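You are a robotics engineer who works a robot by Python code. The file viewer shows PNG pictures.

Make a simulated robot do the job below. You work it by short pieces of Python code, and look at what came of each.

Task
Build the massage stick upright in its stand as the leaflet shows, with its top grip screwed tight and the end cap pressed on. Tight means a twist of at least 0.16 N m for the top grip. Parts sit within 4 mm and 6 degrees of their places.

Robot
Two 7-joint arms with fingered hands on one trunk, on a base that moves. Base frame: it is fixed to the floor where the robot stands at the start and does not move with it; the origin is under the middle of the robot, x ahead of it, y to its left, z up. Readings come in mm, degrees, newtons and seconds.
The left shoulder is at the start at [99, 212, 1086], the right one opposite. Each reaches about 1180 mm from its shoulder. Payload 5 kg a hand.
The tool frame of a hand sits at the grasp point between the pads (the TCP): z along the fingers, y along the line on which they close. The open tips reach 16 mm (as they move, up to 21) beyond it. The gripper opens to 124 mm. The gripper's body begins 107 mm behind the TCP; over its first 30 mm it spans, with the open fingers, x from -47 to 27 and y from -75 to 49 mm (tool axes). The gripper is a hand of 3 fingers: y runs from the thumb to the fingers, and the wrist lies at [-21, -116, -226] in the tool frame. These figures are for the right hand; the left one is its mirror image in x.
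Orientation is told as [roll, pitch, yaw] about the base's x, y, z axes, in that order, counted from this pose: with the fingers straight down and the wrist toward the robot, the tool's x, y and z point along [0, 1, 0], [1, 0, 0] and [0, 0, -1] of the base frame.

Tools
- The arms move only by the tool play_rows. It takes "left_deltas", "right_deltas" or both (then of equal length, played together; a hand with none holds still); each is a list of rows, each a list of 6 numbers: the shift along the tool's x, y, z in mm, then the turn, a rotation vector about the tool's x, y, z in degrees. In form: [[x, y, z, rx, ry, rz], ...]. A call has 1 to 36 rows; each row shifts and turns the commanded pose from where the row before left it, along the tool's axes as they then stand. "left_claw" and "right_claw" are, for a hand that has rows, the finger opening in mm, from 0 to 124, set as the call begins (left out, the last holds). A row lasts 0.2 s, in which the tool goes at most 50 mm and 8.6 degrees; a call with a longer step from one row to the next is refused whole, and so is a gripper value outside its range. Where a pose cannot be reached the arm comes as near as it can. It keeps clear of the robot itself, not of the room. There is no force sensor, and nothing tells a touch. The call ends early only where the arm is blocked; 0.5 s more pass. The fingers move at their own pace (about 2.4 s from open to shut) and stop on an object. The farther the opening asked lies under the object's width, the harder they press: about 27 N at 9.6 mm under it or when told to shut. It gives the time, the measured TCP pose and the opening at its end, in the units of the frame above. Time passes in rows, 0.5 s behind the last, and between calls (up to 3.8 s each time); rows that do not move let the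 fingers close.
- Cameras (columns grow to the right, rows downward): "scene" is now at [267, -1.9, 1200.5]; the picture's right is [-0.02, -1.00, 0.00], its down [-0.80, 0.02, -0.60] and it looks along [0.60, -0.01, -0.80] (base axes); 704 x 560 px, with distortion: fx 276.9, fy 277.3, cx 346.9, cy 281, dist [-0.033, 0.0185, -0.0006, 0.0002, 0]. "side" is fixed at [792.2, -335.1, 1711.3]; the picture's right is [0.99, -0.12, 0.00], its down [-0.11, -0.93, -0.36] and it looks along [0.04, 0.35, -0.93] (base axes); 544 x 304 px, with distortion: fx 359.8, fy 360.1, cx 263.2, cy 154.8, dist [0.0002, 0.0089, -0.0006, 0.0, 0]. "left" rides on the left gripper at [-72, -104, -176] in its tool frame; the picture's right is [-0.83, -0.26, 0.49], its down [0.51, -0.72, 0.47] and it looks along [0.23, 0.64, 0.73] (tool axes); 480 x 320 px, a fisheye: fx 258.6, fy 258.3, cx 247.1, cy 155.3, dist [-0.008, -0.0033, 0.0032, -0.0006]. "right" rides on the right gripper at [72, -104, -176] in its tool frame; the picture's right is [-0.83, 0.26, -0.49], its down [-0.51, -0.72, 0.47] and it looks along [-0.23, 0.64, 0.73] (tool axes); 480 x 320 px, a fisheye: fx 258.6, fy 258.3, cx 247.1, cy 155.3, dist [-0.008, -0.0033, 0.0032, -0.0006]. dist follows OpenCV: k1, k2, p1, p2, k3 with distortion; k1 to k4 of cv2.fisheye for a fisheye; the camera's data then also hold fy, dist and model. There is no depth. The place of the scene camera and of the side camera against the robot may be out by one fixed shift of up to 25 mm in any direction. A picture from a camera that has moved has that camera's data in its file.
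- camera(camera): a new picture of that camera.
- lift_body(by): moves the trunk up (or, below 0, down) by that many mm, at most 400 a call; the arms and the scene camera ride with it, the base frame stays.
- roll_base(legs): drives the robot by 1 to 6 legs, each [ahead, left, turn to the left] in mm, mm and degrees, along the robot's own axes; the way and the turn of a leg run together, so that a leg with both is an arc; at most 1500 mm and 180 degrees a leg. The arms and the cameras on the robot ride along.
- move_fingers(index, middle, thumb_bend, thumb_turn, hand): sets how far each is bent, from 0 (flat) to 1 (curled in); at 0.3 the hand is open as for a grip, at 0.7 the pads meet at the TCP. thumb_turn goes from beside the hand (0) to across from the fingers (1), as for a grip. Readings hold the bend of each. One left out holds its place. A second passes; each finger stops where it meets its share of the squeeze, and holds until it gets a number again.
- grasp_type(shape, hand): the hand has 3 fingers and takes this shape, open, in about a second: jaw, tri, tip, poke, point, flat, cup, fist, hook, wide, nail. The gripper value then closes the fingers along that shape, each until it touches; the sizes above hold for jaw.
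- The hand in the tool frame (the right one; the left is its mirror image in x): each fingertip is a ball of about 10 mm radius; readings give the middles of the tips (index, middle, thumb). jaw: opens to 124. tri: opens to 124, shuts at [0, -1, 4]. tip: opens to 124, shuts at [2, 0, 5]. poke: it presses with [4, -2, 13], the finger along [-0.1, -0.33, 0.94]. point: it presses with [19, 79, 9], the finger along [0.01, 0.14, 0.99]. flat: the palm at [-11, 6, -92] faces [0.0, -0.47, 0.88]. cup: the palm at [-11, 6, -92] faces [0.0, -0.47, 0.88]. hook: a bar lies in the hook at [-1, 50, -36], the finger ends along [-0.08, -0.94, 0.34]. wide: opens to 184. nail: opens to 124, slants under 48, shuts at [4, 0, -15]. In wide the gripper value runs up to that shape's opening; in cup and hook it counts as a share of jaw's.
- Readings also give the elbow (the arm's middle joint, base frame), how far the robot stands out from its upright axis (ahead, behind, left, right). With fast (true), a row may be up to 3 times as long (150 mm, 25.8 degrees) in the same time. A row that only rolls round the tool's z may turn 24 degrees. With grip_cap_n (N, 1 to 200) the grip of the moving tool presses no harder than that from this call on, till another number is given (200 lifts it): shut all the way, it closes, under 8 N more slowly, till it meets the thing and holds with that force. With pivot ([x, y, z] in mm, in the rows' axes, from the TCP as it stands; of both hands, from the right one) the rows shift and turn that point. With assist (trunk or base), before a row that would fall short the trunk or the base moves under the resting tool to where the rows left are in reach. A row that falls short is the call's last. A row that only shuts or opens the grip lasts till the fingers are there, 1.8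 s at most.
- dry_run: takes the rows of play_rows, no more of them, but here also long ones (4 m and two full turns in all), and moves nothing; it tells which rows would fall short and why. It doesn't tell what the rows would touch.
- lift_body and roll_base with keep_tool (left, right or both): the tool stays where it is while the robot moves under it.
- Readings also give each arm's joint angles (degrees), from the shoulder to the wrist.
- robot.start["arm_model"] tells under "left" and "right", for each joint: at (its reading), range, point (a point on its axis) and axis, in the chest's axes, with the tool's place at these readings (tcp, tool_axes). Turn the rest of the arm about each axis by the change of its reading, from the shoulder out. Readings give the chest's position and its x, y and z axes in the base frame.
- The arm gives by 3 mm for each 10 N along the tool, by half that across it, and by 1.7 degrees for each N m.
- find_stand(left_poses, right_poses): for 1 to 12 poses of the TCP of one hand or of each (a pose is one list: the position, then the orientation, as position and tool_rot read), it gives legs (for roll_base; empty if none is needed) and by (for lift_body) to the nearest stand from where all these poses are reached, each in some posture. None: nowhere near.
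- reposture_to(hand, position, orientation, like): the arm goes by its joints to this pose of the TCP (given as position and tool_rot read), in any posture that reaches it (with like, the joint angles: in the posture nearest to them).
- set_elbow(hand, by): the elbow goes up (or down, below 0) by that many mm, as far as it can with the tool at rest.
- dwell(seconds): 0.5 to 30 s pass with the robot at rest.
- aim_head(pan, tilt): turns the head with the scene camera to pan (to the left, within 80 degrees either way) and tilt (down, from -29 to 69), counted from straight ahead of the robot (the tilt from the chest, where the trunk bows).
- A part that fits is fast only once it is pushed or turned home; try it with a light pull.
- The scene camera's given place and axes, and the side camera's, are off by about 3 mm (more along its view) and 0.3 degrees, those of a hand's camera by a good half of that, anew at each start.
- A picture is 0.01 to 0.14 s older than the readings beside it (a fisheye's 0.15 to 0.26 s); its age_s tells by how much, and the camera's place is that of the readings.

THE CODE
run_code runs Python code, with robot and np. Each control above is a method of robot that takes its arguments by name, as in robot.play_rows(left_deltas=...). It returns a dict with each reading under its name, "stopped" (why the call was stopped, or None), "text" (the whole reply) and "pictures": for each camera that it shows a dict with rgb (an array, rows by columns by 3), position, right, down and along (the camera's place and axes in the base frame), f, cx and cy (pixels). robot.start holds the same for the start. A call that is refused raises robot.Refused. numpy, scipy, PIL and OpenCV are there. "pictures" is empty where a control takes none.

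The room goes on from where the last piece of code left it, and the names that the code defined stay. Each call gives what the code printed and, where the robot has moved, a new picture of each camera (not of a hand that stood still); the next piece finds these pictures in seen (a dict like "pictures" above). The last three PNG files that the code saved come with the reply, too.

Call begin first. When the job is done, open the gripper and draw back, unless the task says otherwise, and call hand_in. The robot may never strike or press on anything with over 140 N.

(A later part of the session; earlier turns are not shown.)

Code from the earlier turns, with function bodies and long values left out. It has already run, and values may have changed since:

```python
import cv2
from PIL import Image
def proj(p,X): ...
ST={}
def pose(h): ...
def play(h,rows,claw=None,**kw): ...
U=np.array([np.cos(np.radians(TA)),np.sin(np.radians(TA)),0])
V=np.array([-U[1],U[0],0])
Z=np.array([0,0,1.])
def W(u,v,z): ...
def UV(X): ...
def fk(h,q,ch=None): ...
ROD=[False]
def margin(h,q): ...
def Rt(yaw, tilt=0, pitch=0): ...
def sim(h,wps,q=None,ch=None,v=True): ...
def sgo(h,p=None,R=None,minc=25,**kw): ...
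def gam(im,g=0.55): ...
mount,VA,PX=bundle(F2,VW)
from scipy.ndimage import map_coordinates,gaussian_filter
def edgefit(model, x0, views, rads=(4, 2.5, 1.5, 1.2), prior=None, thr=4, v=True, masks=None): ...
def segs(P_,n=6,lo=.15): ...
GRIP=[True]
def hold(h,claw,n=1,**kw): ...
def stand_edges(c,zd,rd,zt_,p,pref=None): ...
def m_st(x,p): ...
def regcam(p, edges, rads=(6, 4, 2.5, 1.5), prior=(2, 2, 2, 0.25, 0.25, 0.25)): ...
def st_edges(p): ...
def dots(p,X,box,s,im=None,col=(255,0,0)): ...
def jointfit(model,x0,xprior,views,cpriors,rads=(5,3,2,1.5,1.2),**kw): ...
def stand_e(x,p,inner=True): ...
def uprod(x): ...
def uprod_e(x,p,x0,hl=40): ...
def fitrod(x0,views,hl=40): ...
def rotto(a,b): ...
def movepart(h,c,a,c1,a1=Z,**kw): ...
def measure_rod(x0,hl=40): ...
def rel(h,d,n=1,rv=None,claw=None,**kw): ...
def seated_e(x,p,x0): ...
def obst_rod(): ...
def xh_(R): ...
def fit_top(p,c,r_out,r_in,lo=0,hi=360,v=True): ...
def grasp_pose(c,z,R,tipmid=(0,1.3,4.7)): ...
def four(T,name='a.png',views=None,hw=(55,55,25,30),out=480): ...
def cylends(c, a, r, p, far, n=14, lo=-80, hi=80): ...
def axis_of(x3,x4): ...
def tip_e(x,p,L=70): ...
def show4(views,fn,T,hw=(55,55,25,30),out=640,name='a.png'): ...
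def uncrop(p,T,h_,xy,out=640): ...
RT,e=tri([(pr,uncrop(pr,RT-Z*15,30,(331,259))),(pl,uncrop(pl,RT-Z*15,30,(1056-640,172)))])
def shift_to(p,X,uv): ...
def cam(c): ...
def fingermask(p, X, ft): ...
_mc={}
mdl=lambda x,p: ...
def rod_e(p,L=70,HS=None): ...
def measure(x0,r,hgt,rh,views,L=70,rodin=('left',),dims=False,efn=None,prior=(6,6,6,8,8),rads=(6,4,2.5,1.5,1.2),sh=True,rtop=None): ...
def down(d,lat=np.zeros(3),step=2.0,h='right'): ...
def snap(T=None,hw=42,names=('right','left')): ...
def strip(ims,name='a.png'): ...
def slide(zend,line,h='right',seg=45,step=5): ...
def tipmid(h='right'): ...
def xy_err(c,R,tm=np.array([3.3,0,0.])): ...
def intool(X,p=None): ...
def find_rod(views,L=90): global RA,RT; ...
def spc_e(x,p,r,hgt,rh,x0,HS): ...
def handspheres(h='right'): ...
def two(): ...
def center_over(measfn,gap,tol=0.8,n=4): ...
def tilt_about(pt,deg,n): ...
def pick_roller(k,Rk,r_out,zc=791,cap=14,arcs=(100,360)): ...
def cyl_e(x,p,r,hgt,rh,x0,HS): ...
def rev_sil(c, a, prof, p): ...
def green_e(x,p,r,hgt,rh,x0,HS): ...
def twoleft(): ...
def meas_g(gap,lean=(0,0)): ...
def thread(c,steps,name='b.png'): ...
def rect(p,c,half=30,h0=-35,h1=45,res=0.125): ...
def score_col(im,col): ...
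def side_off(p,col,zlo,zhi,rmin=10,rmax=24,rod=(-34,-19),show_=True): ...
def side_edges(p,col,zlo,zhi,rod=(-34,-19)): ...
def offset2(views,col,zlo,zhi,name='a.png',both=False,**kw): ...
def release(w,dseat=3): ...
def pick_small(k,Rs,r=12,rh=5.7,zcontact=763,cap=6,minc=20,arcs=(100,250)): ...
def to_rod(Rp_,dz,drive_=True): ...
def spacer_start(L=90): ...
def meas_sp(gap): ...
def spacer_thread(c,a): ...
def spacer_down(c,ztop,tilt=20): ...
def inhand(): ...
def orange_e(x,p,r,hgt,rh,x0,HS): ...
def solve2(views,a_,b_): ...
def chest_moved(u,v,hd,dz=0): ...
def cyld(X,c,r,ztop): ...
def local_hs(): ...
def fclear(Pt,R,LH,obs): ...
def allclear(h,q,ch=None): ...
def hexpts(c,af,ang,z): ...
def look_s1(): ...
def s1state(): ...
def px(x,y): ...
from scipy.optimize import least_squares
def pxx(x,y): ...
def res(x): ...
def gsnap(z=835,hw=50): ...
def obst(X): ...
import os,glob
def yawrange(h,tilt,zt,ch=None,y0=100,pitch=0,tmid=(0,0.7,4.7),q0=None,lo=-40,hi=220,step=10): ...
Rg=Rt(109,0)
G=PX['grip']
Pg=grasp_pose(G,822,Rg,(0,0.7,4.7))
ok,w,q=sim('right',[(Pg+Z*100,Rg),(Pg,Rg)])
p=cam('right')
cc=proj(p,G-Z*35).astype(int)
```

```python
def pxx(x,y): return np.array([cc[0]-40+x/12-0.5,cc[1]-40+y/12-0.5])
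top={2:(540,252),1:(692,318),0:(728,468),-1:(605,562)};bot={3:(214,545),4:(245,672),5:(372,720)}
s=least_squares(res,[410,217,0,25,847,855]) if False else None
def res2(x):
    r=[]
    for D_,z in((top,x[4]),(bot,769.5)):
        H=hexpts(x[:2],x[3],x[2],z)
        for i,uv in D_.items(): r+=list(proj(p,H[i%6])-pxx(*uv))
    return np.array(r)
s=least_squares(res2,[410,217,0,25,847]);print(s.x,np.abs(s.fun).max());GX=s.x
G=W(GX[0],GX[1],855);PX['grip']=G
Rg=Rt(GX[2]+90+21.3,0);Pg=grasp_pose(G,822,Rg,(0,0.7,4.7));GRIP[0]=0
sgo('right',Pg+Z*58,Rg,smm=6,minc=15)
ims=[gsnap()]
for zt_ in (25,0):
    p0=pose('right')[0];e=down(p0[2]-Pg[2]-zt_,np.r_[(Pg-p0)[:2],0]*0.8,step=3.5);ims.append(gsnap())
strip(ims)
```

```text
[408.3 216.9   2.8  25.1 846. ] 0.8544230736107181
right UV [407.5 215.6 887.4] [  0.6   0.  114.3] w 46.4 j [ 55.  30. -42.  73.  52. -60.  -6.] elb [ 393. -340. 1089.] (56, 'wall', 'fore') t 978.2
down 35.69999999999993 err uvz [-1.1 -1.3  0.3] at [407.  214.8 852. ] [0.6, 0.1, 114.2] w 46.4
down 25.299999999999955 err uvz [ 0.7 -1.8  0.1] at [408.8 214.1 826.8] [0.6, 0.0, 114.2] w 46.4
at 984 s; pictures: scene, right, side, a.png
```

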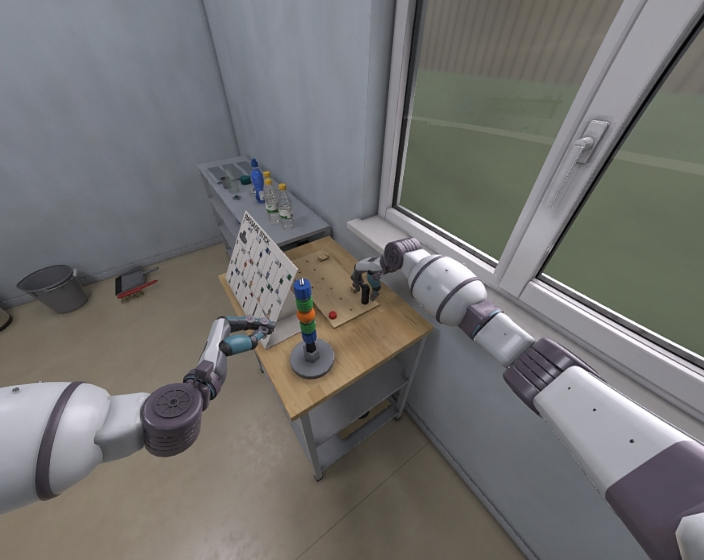

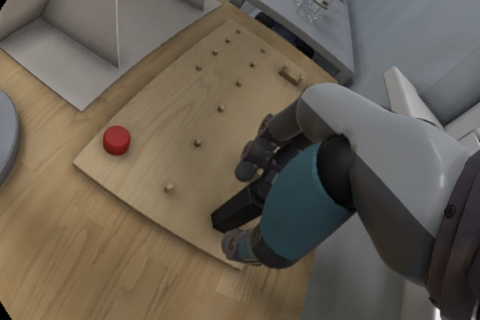

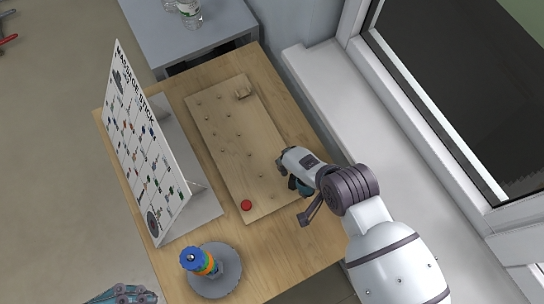

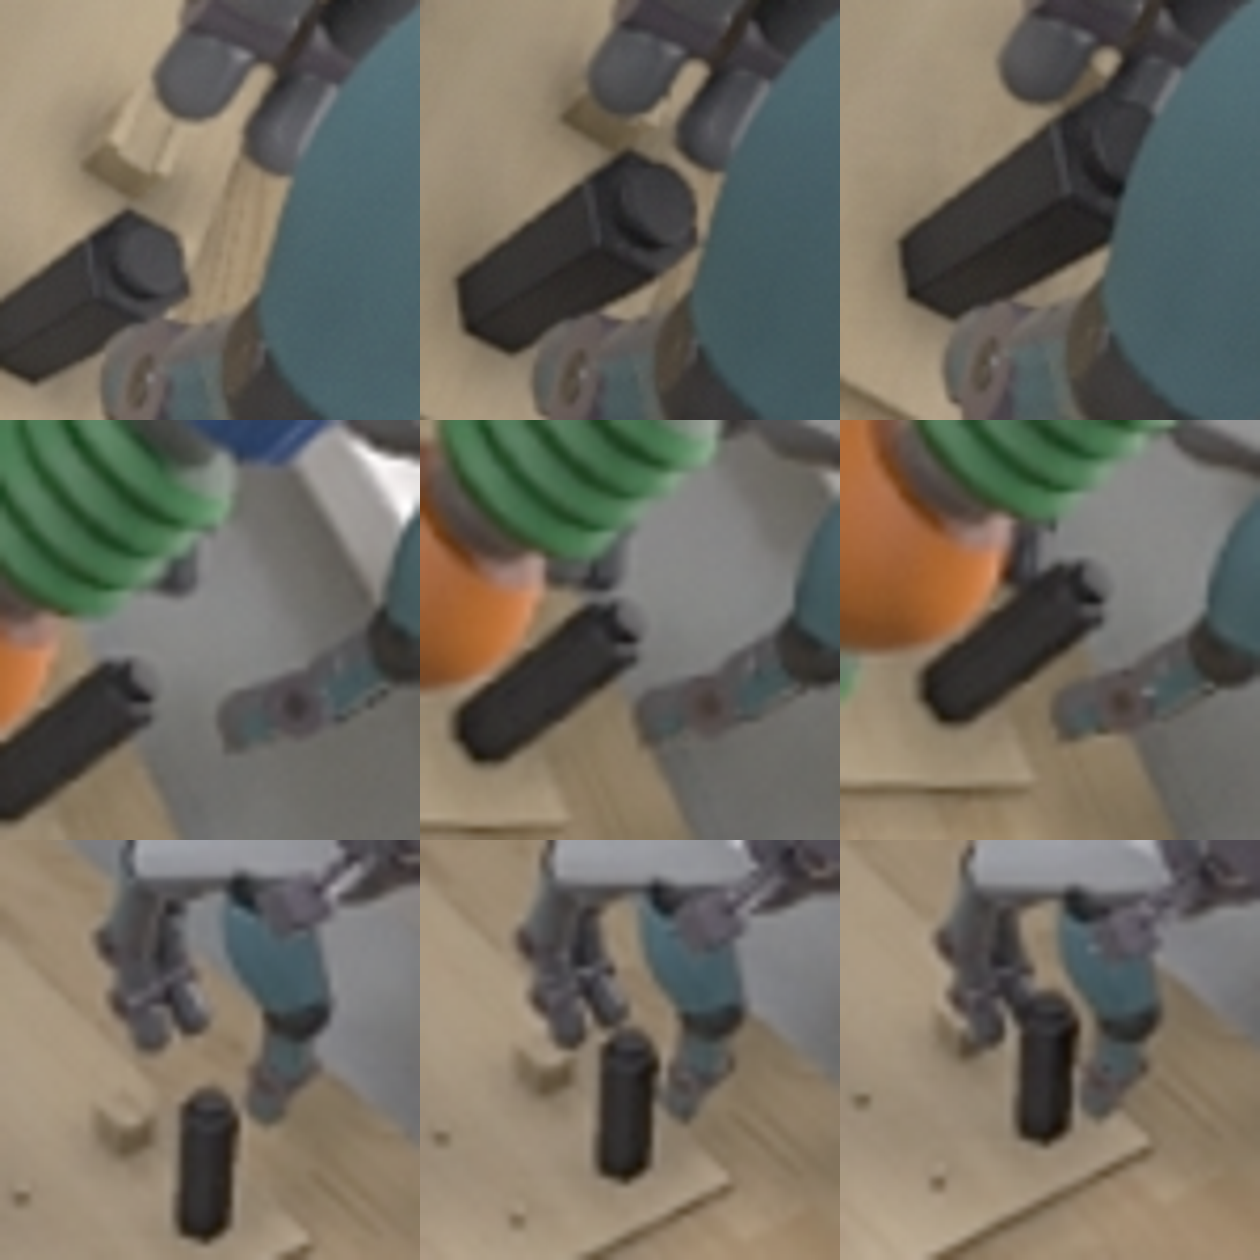

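```python
rel('right',V*1.8,1)
hold('right',30,2);hold('right',0,3,grip_cap_n=7);ims=[gsnap()]
hold('right',0,2,grip_cap_n=15);ims.append(gsnap())
rel('right',Z*25,5);ims.append(gsnap());print(ST['right_fingertips'])
strip(ims)
```

```text
right UV [409.2 219.1 825.7] [  0.7   0.1 114.2] w 46.4 j [ 53.  28. -42.  67.  52. -55. -10.] elb [ 375. -336. 1072.] (55, 'wall', 'fore') t 984.8
w 32.2 [[10.9, 25.0, 4.8], [-12.6, 24.2, 4.1], [0.0, -26.5, 3.1]]
w 22.6 [[12.1, 20.2, 5.7], [-11.7, 19.3, 5.4], [-0.4, -22.1, 2.6]]
w 20.0 [[11.6, 18.2, 5.0], [-12.5, 18.0, 4.0], [-0.4, -19.5, 2.6]]
right UV [409.4 218.2 850.8] [  0.6   0.  114.2] w 19.4 j [ 54.  28. -42.  69.  52. -57.  -8.] elb [ 385. -334. 1079.] (54, 'wall', 'fore') t 991.0
[[11.6, 18.2, 5.0], [-13.1, 17.9, 4.4], [-0.4, -19.5, 2.6]]
at 991 s; pictures: scene, right, side, a.png
```

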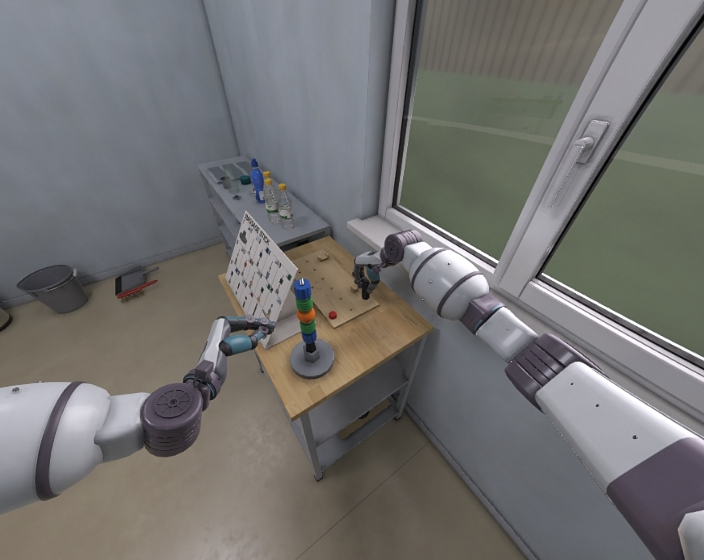

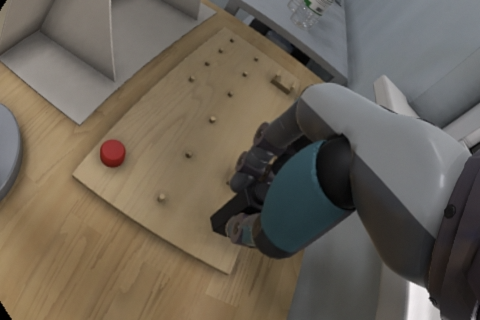

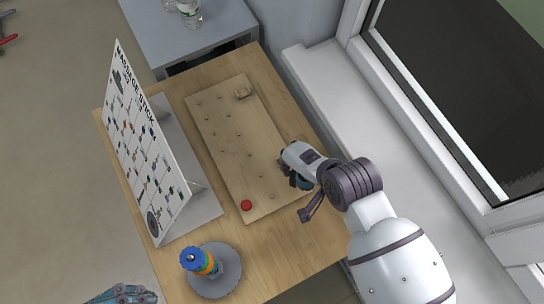

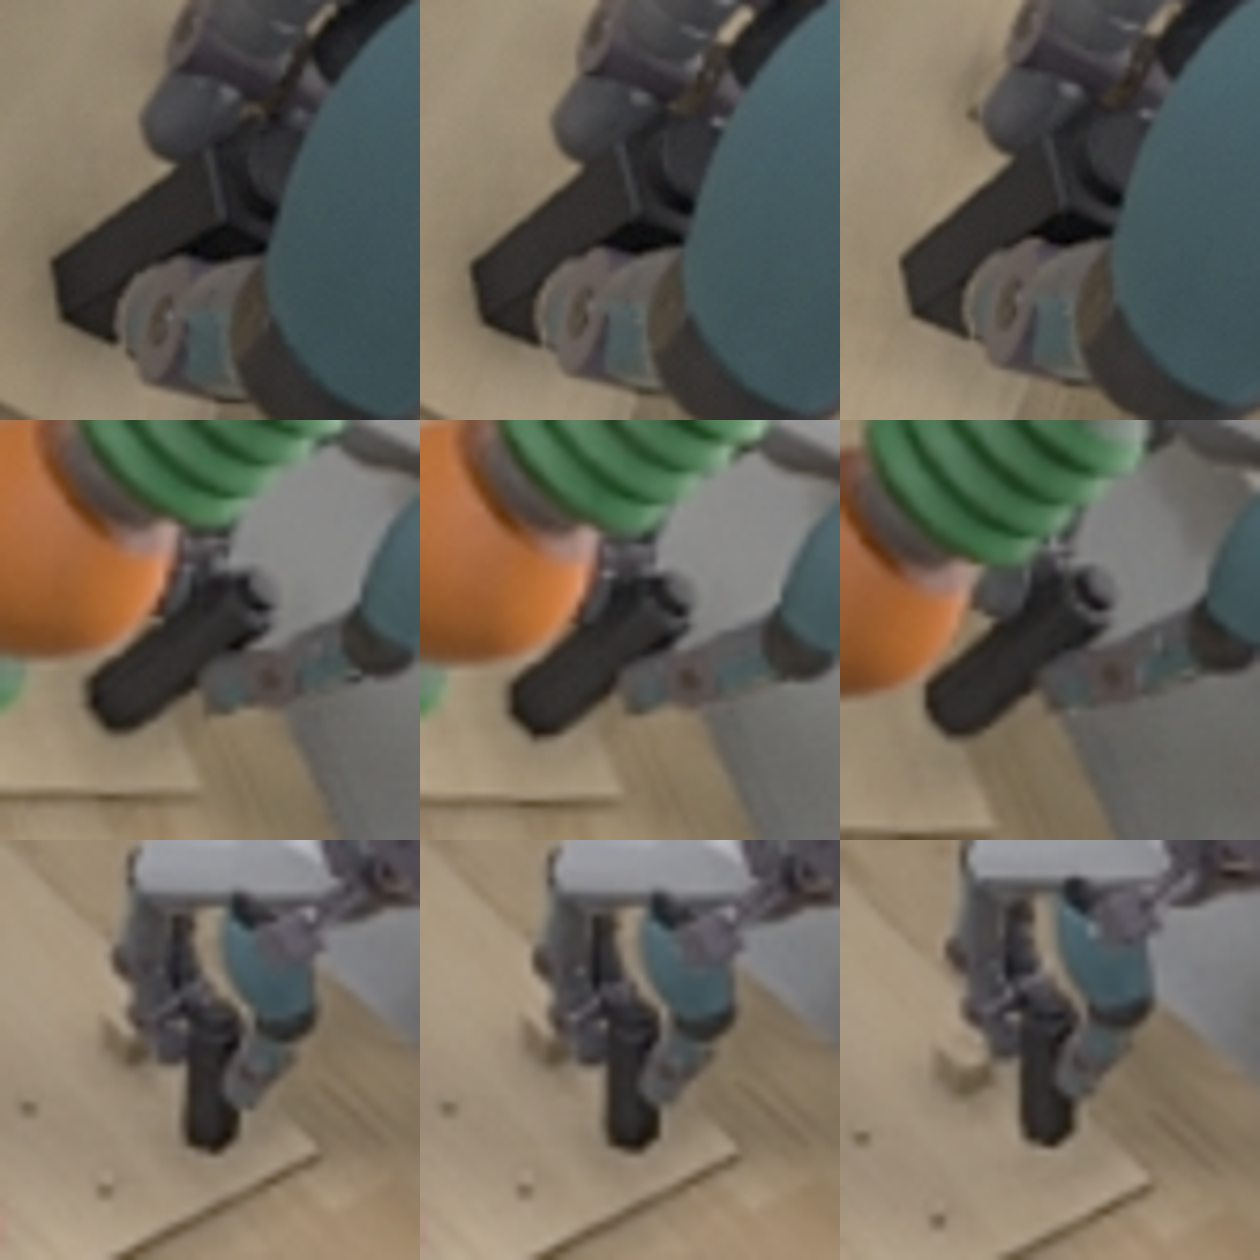

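```python
sgo('right',W(390,215,920),None,smm=9)
sgo('right',W(320,190,1100),Rt(125,0),smm=12,sdeg=2)
sgo('right',W(230,150,1175),Rt(150,0),smm=10,sdeg=2)
ROD[0]=0
Rs0=Rt(172,0)
sgo('right',RT+Z*(56.5+16),Rs0,smm=8,sdeg=2)
print(ST['right_fingertips'])
def rect2(views,c=None,half=30,h0=-30,h1=90,res=0.15,name='a.png'):
    c=RT if c is None else c
    views=sorted(views,key=lambda p:-UV(p['position'])[1]);ims=[]
    for p in views:
        im,ss,hh_,s=rect(p,c,half=half,h0=h0,h1=h1,res=res);im=gam(im,.7).copy();im[::6,im.shape[1]//2]=(0,255,255)
        for z in range(int(np.ceil(h0/10))*10,h1,10):
            i=int(np.argmin(abs(hh_-z)));im[i,:10]=(255,0,0);cv2.putText(im,str(z),(12,i+4),0,0.4,(255,255,0),1)
        ims.append(im)
    Image.fromarray(np.hstack(ims)).save(name)
vs=twoleft();rect2(vs[1:],h1=110)
```

```text
right UV [390.2 212.5 920.5] [  0.6   0.1 114.2] w 19.6 j [ 56.  31. -42.  78.  51. -63.  -2.] elb [ 401. -342. 1093.] (64, 'wall', 'fore') t 993.6
right UV [ 320.1  190.3 1097.1] [  0.    0.2 125.1] w 20.5 j [ 64.  32. -40.  92.  59. -79.  -2.] elb [ 426. -319. 1150.] (62, 'wall', 'upper') t 997.5
right UV [ 228.3  149.2 1177. ] [ -0.4   0.2 150.3] w 19.3 j [ 69.  30. -40.  98.  74. -88. -15.] elb [ 420. -290. 1173.] (64, 'wall', 'upper') t 1000.6
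right UV [ 132.7  124.6 1169.3] [ -0.1  -0.2 172.1] w 19.3 j [ 69.  26. -43. 100.  82. -91. -27.] elb [ 395. -264. 1164.] (90, 'wall', 'upper') t 1003.6
[[12.7, 19.5, 5.0], [-12.5, 17.6, 4.8], [1.4, -20.4, 3.2]]
at 1008 s; pictures: scene, right, left, side, a.png
```

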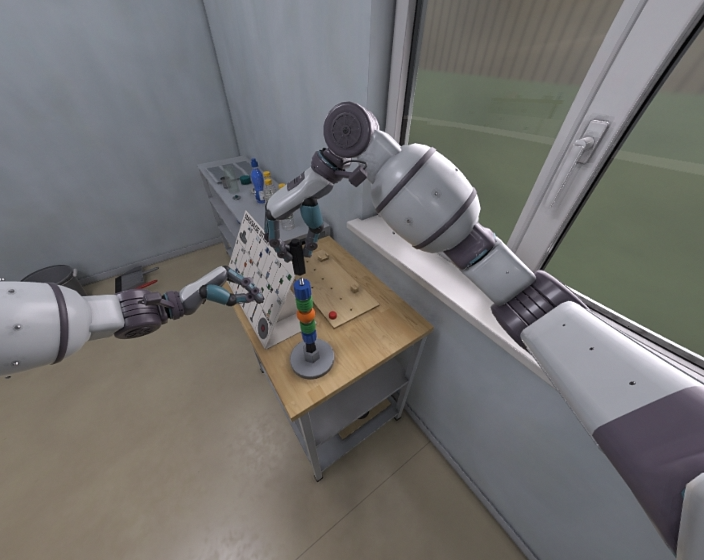

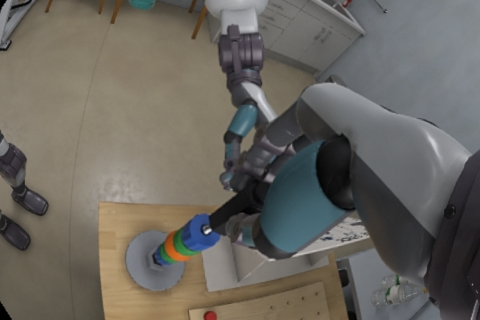

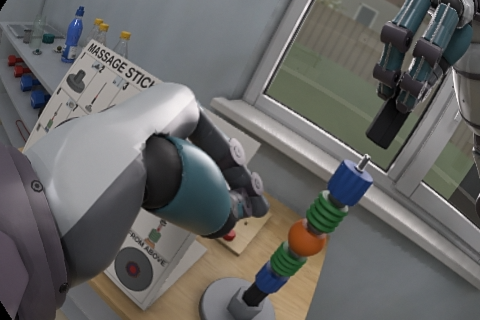

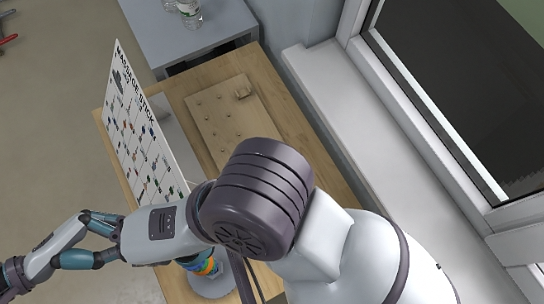

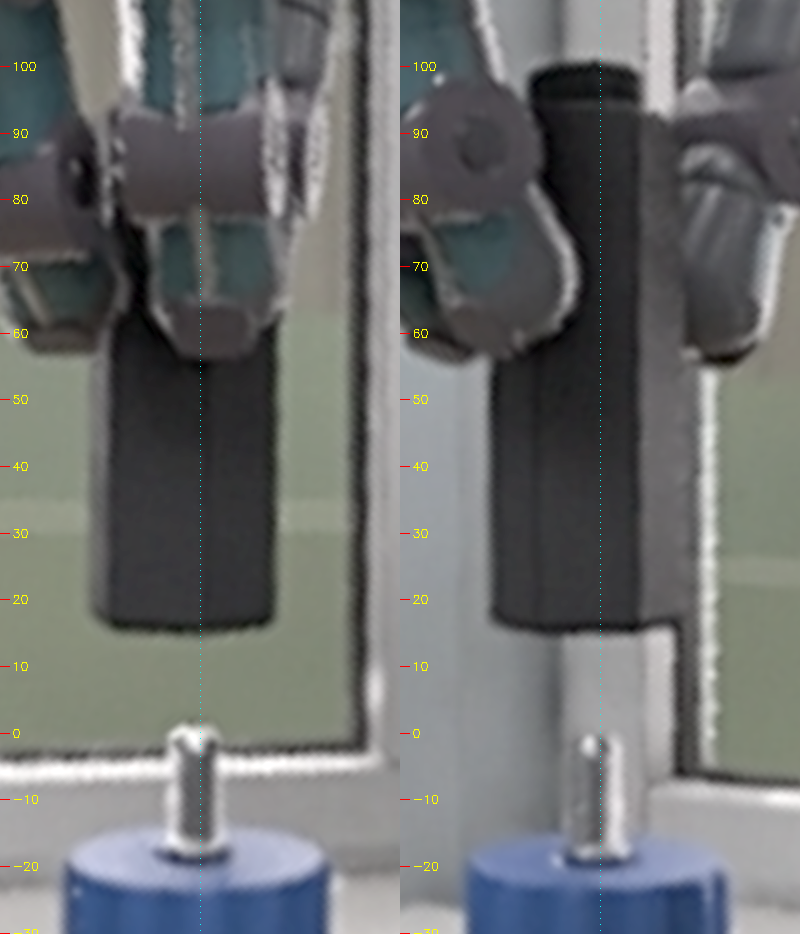

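```python
d=solve2(vs[1:],-1.7,-1.45)
down(12,-d,step=3)
vs=twoleft();rect2(vs[1:],half=22,h0=-24,h1=24,res=0.055)
```

```text
d uv 0.014208804802289034 1.723072461439664
down 12 err uvz [ 0.   0.4 -1.3] at [ 132.3  123.2 1156. ] [0.0, -0.3, 172.1] w 20.7
at 1014 s; pictures: scene, right, left, side, a.png
```

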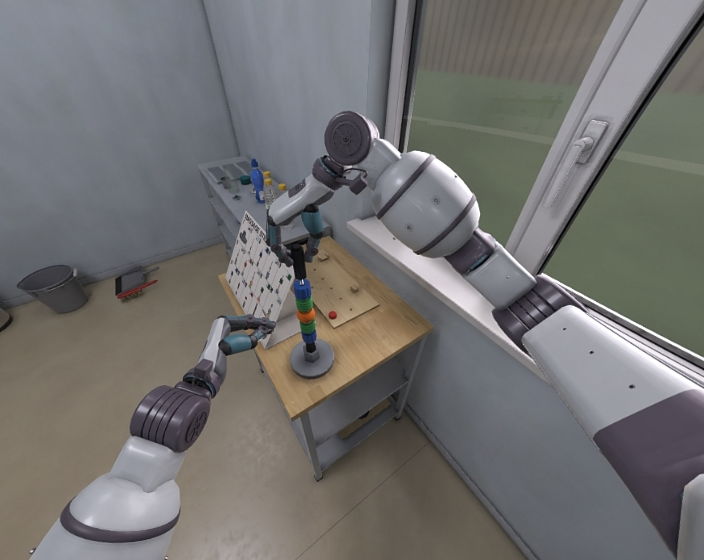

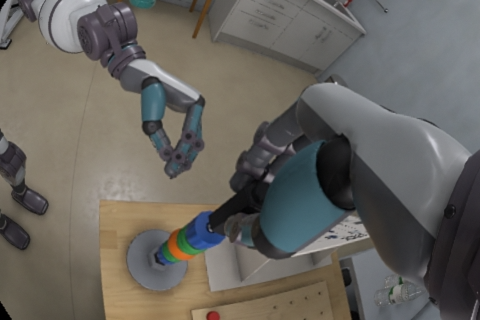

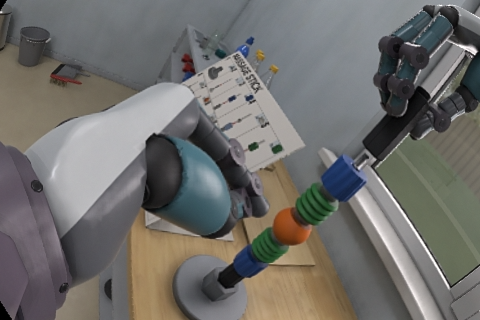

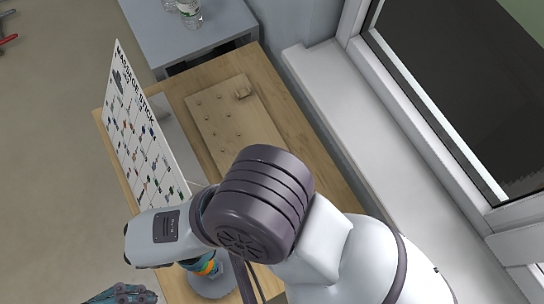

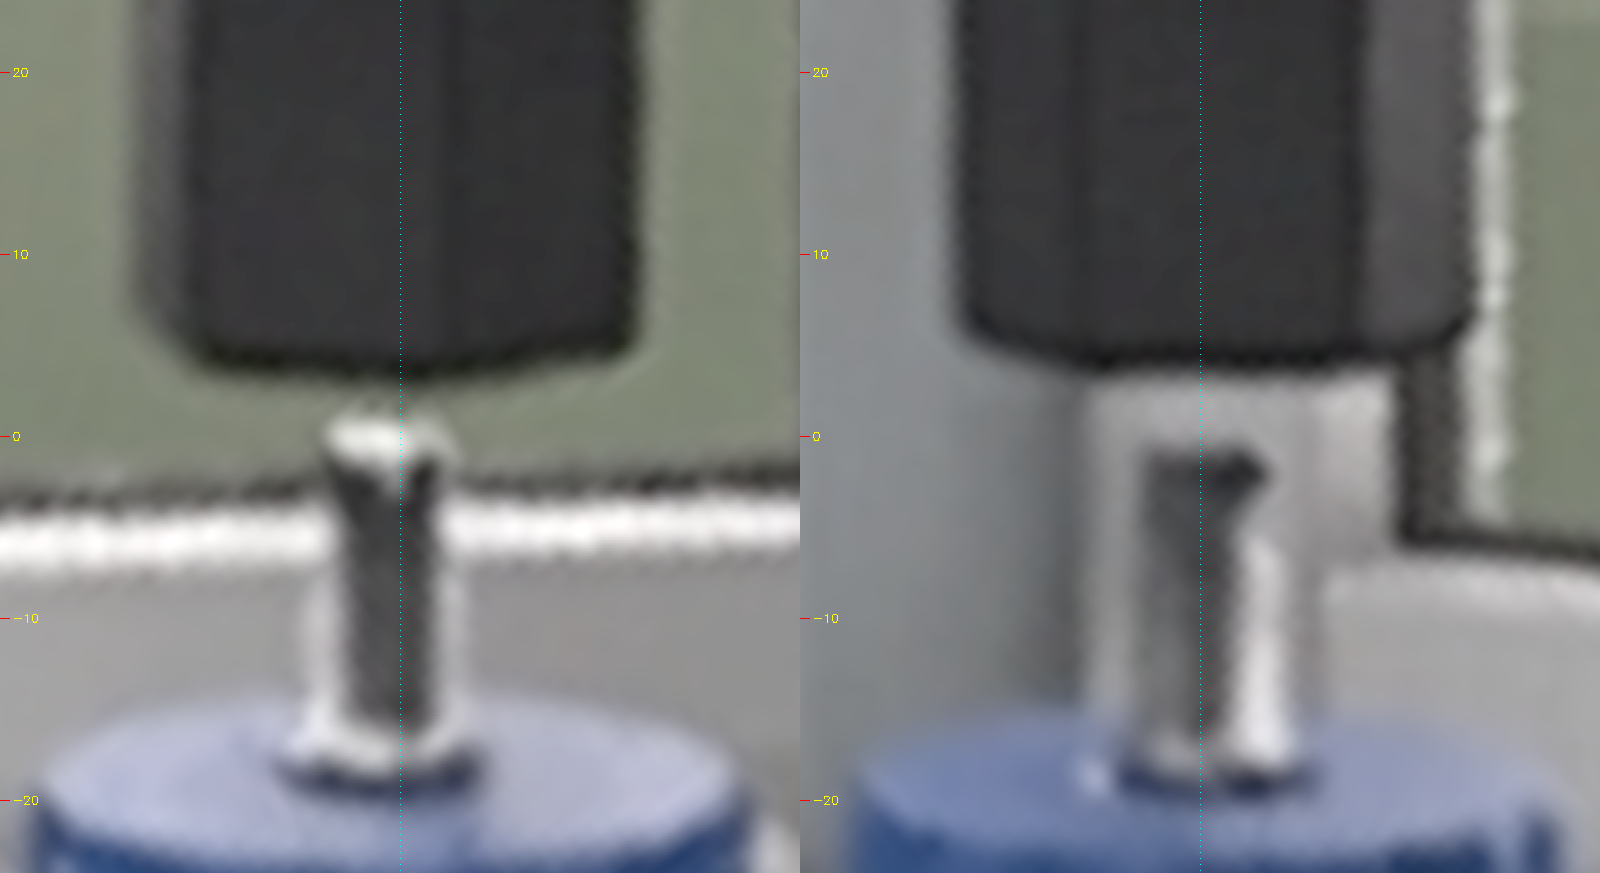

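```python
def gview(h0=-26,h1=100,res=0.2,half=24):
    robot.dwell(seconds=0.5);p=cam('left');im,ss,hh_,s=rect(p,RT,half=half,h0=h0,h1=h1,res=res);im=gam(im,.7).copy();im[::6,im.shape[1]//2]=(0,255,255)
    for z in range(int(np.ceil(h0/10))*10,h1,10):
        i=int(np.argmin(abs(hh_-z)));im[i,:8]=(255,0,0);cv2.putText(im,str(z),(9,i+4),0,0.35,(255,255,0),1)
    return im
ims=[gview()];zc=pose('right')[0][2]
for d_ in (5,3,3):
    e=down(d_,step=1.25);zc-=d_;lag=pose('right')[0][2]-zc;print('lag',lag,ST['right_fingertips']);ims.append(gview())
    if lag>2.5: break
Image.fromarray(np.hstack(ims)).save('a.png')
```

```text
down 5 err uvz [-1.  -0.4  0.9] at [ 131.5  122.8 1152.8] [0.0, -0.3, 172.0] w 19.6
lag 0.8999999999998636 [[13.3, 19.1, 4.7], [-12.0, 17.7, 3.7], [1.0, -20.2, 2.7]]
down 3 err uvz [-1.4  0.5 -0.5] at [ 130.1  123.3 1149.3] [0.0, -0.3, 172.0] w 19.7
lag 0.3999999999998636 [[13.3, 19.1, 4.7], [-12.0, 17.7, 3.7], [-0.6, -20.6, 2.2]]
down 3 err uvz [ 0.1  0.8 -0.9] at [ 130.2  124.1 1145.4] [0.0, -0.3, 172.0] w 20.1
lag -0.5 [[13.3, 19.1, 4.7], [-12.0, 17.7, 3.7], [-0.6, -20.6, 2.2]]
at 1018 s; pictures: scene, right, side, a.png
```

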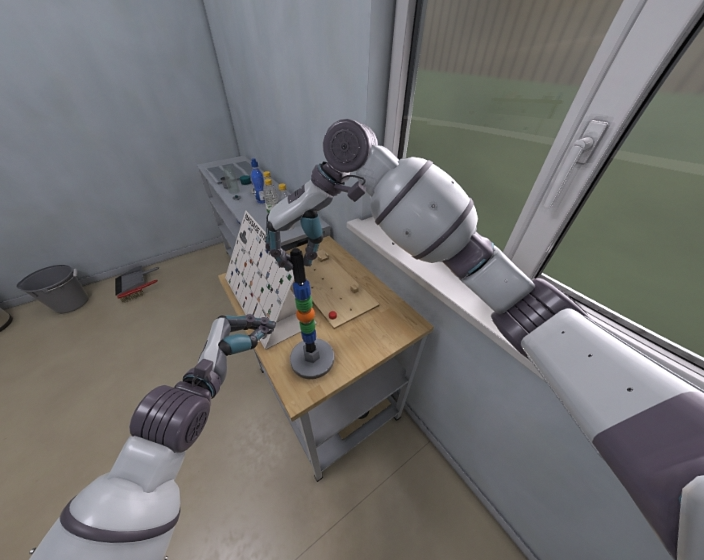

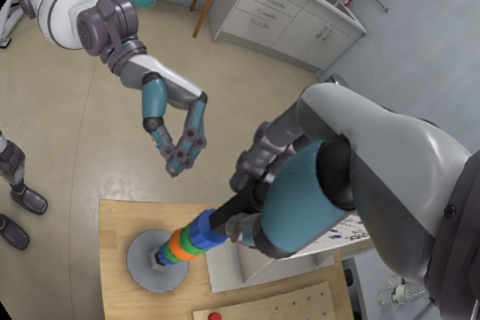

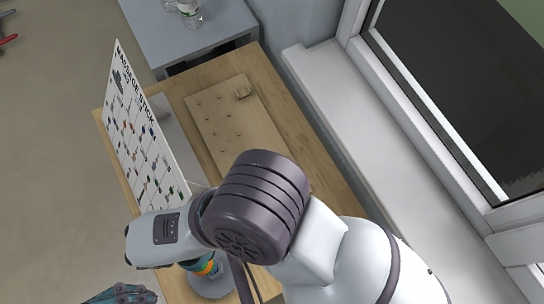

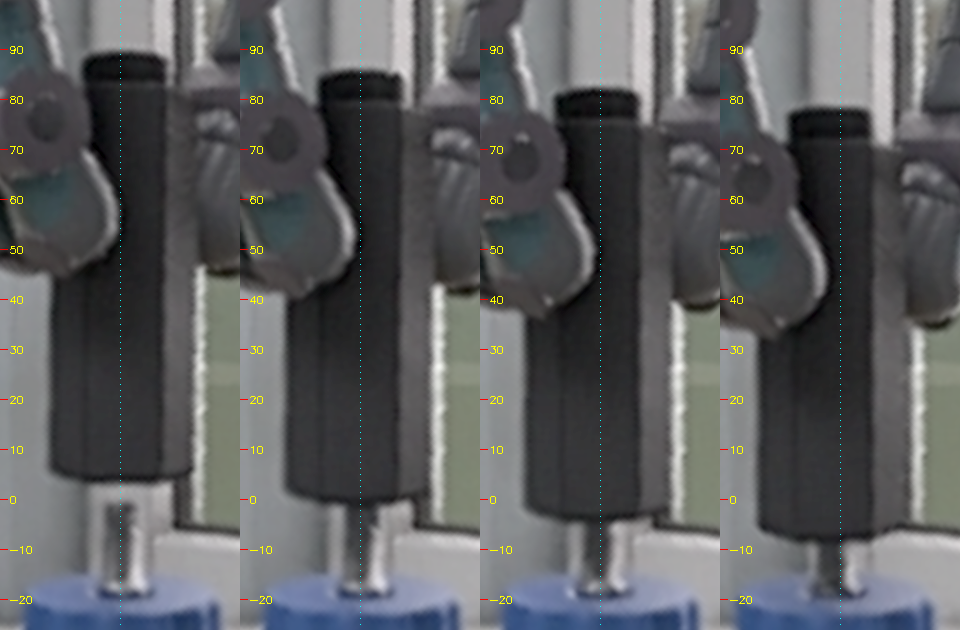

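```python
ims=[]
for d_,lat in ((2.5,U*1.2-V*0.8),(2.5,0*U),(2.5,0*U)):
    e=down(d_,lat,step=1.25);zc-=d_;lag=pose('right')[0][2]-zc;print('lag',lag,ST['right_fingertips']);ims.append(gview())
    if lag>2.3: break
Image.fromarray(np.hstack(ims)).save('a.png')
```

```text
down 2.5 err uvz [ 0.6 -2.2  1.7] at [ 132.   121.1 1144.6] [0.0, -0.3, 172.0] w 20.7
lag 1.199999999999818 [[12.2, 19.1, 4.8], [-12.0, 17.7, 3.7], [0.3, -20.5, 3.7]]
down 2.5 err uvz [-0.3  1.4 -1.7] at [ 131.7  122.5 1140.4] [0.0, -0.3, 172.0] w 20.9
lag -0.5 [[12.2, 19.1, 4.8], [-12.0, 17.7, 3.7], [0.3, -20.5, 3.7]]
down 2.5 err uvz [-2.2 -0.7  3.2] at [ 129.5  121.9 1141.1] [0.0, -0.3, 171.9] w 21.4
lag 2.699999999999818 [[12.2, 19.1, 4.8], [-11.5, 17.0, 4.3], [0.3, -20.5, 3.7]]
at 1022 s; pictures: scene, right, side, a.png
```

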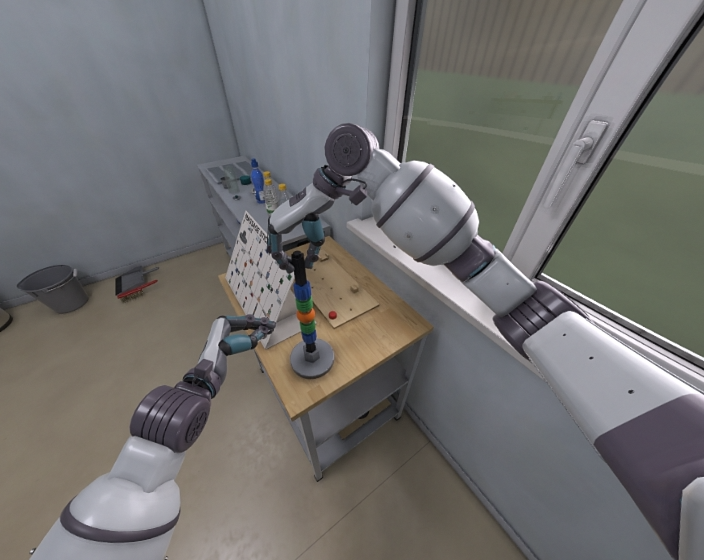

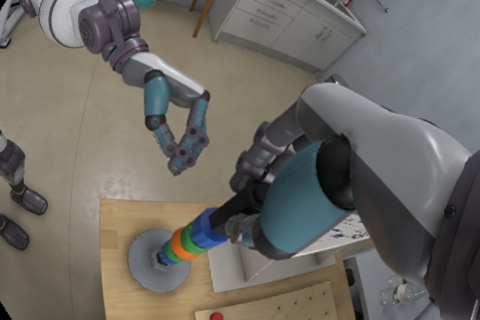

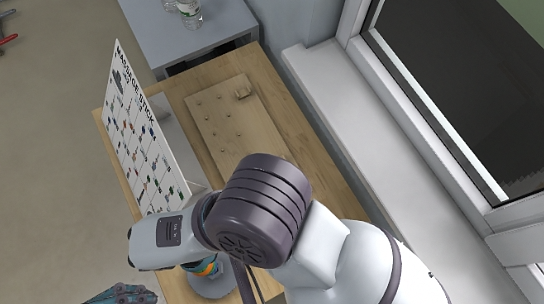

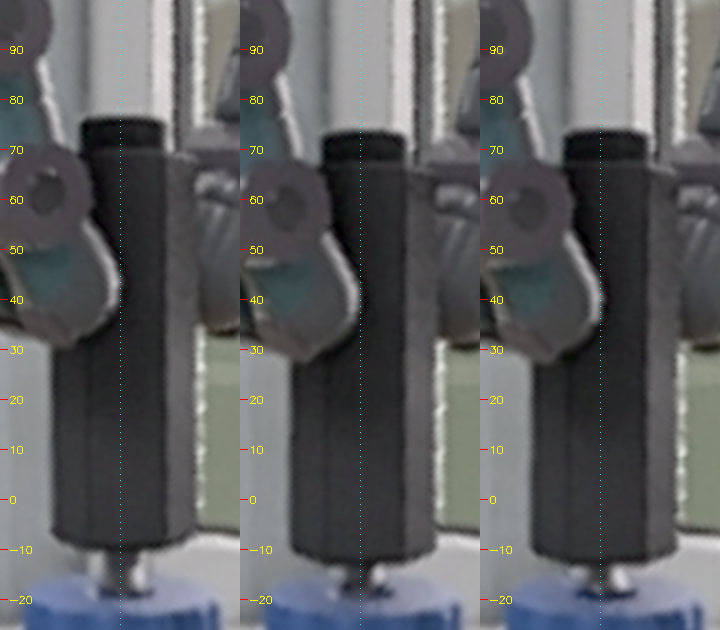

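```python
def standview(c='scene'):
    p=cam(c);hw=32 if c=='scene' else 36;c_=proj(p,W(131.7,125.8,800)).astype(int)
    return np.array(Image.fromarray(gam(p['rgb'],.8)).crop((c_[0]-hw,c_[1]-hw,c_[0]+hw,c_[1]+hw)).resize((420,420),Image.BICUBIC))
def hview():
    p=cam('left');im,ss,hh_,s=rect(p,W(131.7,125.8,800),half=42,h0=-45,h1=81,res=0.2);return gam(im,.6)
def turn(deg,dz=0,step=4.0,piv=(0.2,-0.1,0)):
    n=int(np.ceil(abs(deg)/step));y0=ST['right_tool_rot'][2]
    r=play('right',[[0,0,dz/n,0,0,deg/n]]*n,pivot=[float(x) for x in piv])
    print('turn',deg,'->',round((y0-ST['right_tool_rot'][2]+180)%360-180,1),UV(pose('right')[0]),ST['right_tool_rot'],'w',ST['right_width'],ST['right_fingertips'],r['stopped'])
H0=hview();ims=[gview(),H0]
turn(66,0)
ims+=[gview(),hview()]
Image.fromarray(np.hstack(ims)).save('a.png')
```

```text
turn 66 -> 65.9 [ 131.4  121.2 1141. ] [0.2, -0.3, 106.0] w 20.7 [[12.2, 19.1, 4.8], [-11.5, 17.0, 4.3], [0.3, -20.5, 3.7]] None
at 1027 s; pictures: scene, right, side, a.png
```

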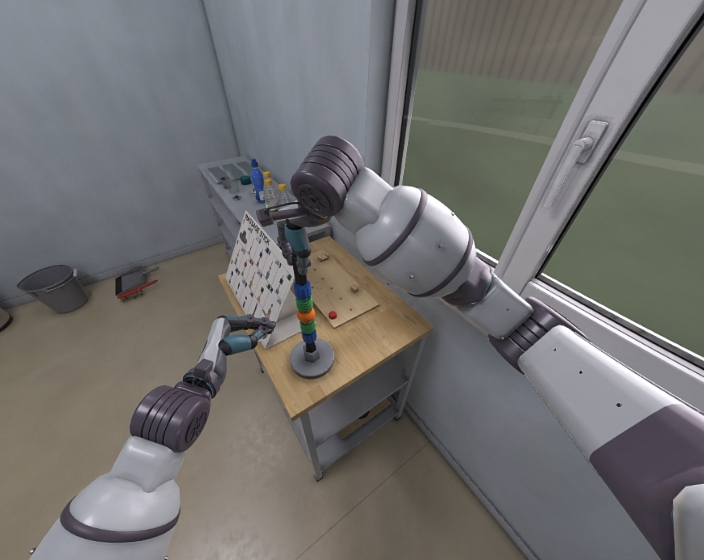

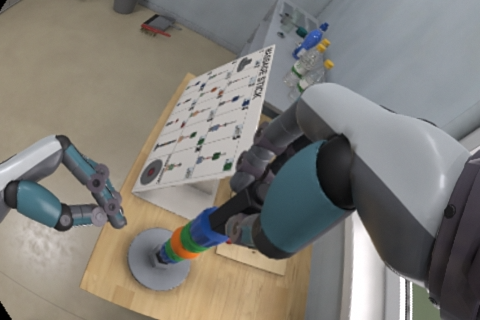

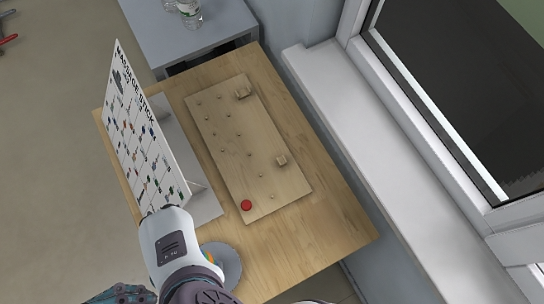

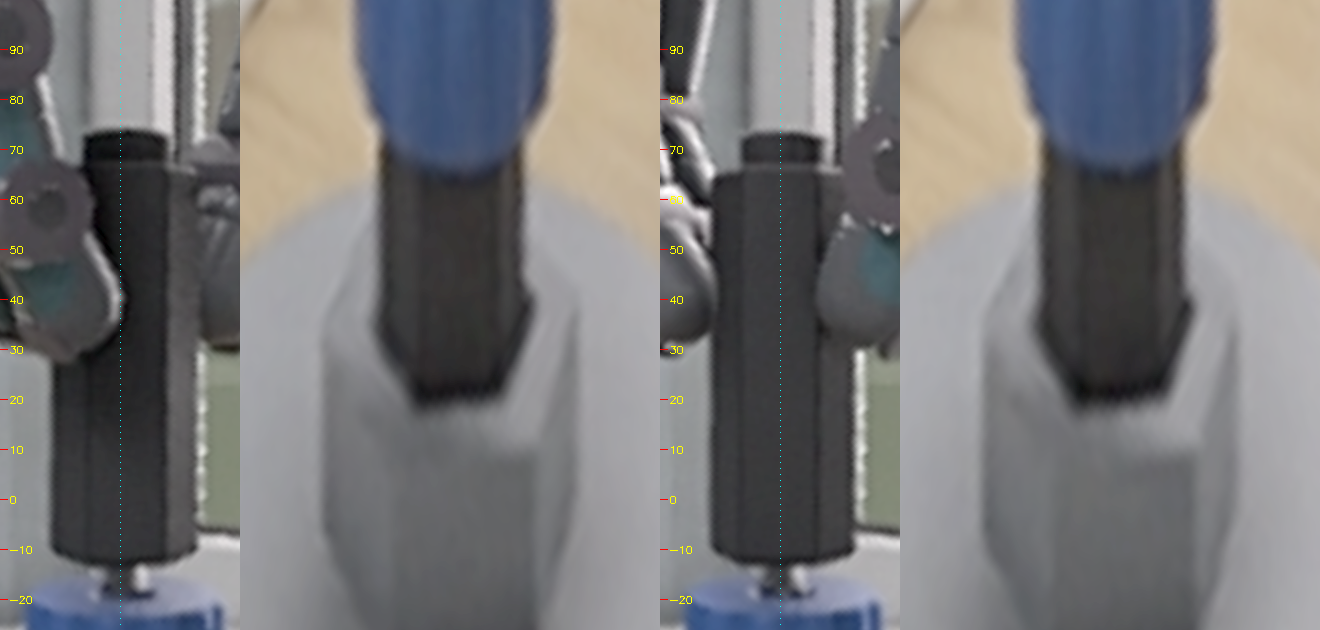

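```python
def gheight(v=True):
    p=cam('left');im,ss,hh_,s=rect(p,RT,half=6,h0=-70,h1=85,res=0.1);f=im.astype(float)
    g=gaussian_filter(f.mean(-1)[:,20:100].mean(1),3);b=gaussian_filter((f[...,2]-f[...,0]).mean(1),3)
    def pk(y,lo,hi,sg):
        m=(hh_>lo)&(hh_<hi);d=sg*np.gradient(y)*m;i=int(np.argmax(d));w=np.maximum(d[i-12:i+13]-0.5*d[i],0);return float(hh_[i-12:i+13]@w/w.sum())
    top=pk(g,60,82,-1);ref=pk(b,-68,-50,-1)
    if v: print('top %.2f blue bottom %.2f  diff %.2f'%(top,ref,top-ref))
    return top-ref
GH=[gheight()]
down(-2,step=1)
hold('right',26,1);hold('right',42,2);ims=[gview()];GH.append(gheight())
turn(-60,step=5);ims.append(gview())
Image.fromarray(np.hstack(ims)).save('a.png')
```

```text
top 73.65 blue bottom -58.93  diff 132.58
down -2 err uvz [ 1.2 -0.8 -1.2] at [ 132.6  120.5 1141.8] [0.1, -0.2, 106.1] w 20.7
w 25.5 [[13.1, 22.0, 5.0], [-11.3, 20.1, 3.8], [1.2, -22.9, 2.9]]
w 43.0 [[11.7, 30.7, 5.0], [-12.5, 31.1, 4.0], [-0.5, -31.1, 2.5]]
top 73.58 blue bottom -58.83  diff 132.41
turn -60 -> -60.1 [ 131.3  120.6 1141.1] [0.0, -0.1, 166.1] w 42.4 [[11.7, 30.7, 5.0], [-12.7, 30.1, 5.7], [-0.5, -31.1, 2.5]] None
at 1033 s; pictures: scene, right, side, a.png
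```

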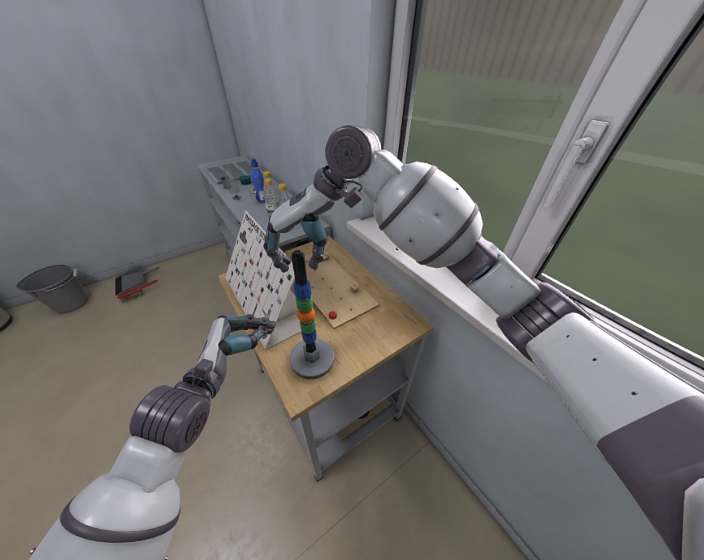

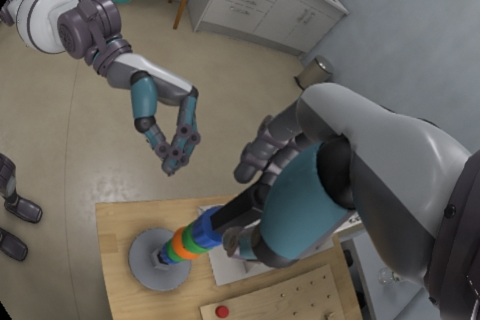

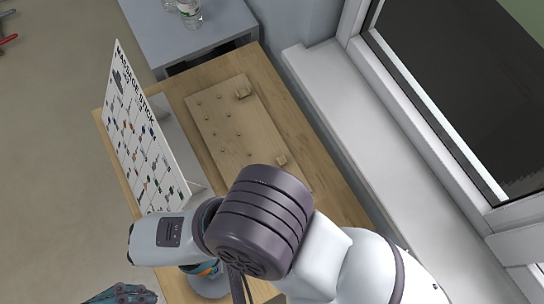

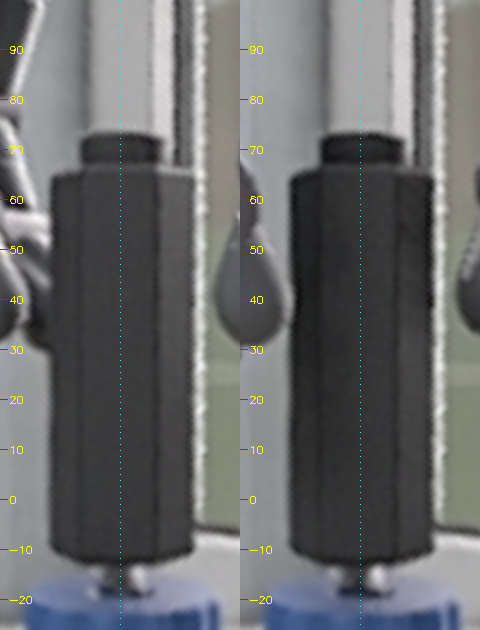

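```python
def grip_e(x,p,zb,x0,HS,zhi=70):
    def one(x):
        H0_=hexpts(x[:2],25.0,x[2],zb+3);H1_=hexpts(x[:2],25.0,x[2],zb+zhi)
        c=W(x[0],x[1],zb);d=c-p['position'];d[2]=0;d/=np.linalg.norm(d);s=np.cross(d,Z)
        k=[((h-p['position'])@s)/((h-p['position'])@d) for h in H0_]
        return segs([(H0_[i],H1_[i]) for i in (int(np.argmin(k)),int(np.argmax(k)))],16,.03)
    X,T=one(x);key=(id(p),tuple(x0))
    if key not in _mc: _mc[key]=fingermask(p,one(x0)[0],HS)
    return X[_mc[key]],T[_mc[key]]
def find_grip(ang,zb=1084,sh=True,views=None):
    vs=views or two();HS=handspheres();x0=np.r_[UV(RT)[:2],ang];_mc.clear()
    x=edgefit(lambda x,p:grip_e(x,p,zb,x0,HS),x0,vs,rads=(4,3,2,1.5),prior=[4,4,3])
    c=W(x[0],x[1],pose('right')[0][2]);print('axis in tool',intool(c)[:2])
    if sh:
        ims=[]
        for p in vs:
            c_=proj(p,W(x[0],x[1],zb+40)).astype(int);ims.append(dots(p,grip_e(x,p,zb,x0,HS)[0],(c_[0]-55,c_[1]-55,c_[0]+55,c_[1]+55),5)[:550,:550])
        strip(ims)
    return c
cg=find_grip(ST['right_tool_rot'][2]-21.3-30-120)
```

```text
fit [131.43, 124.04, 1.28] med res px 0.1 n [19, 28]
axis in tool [-2.8  1.8]
at 1034 s; pictures: scene, side, a.png
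```

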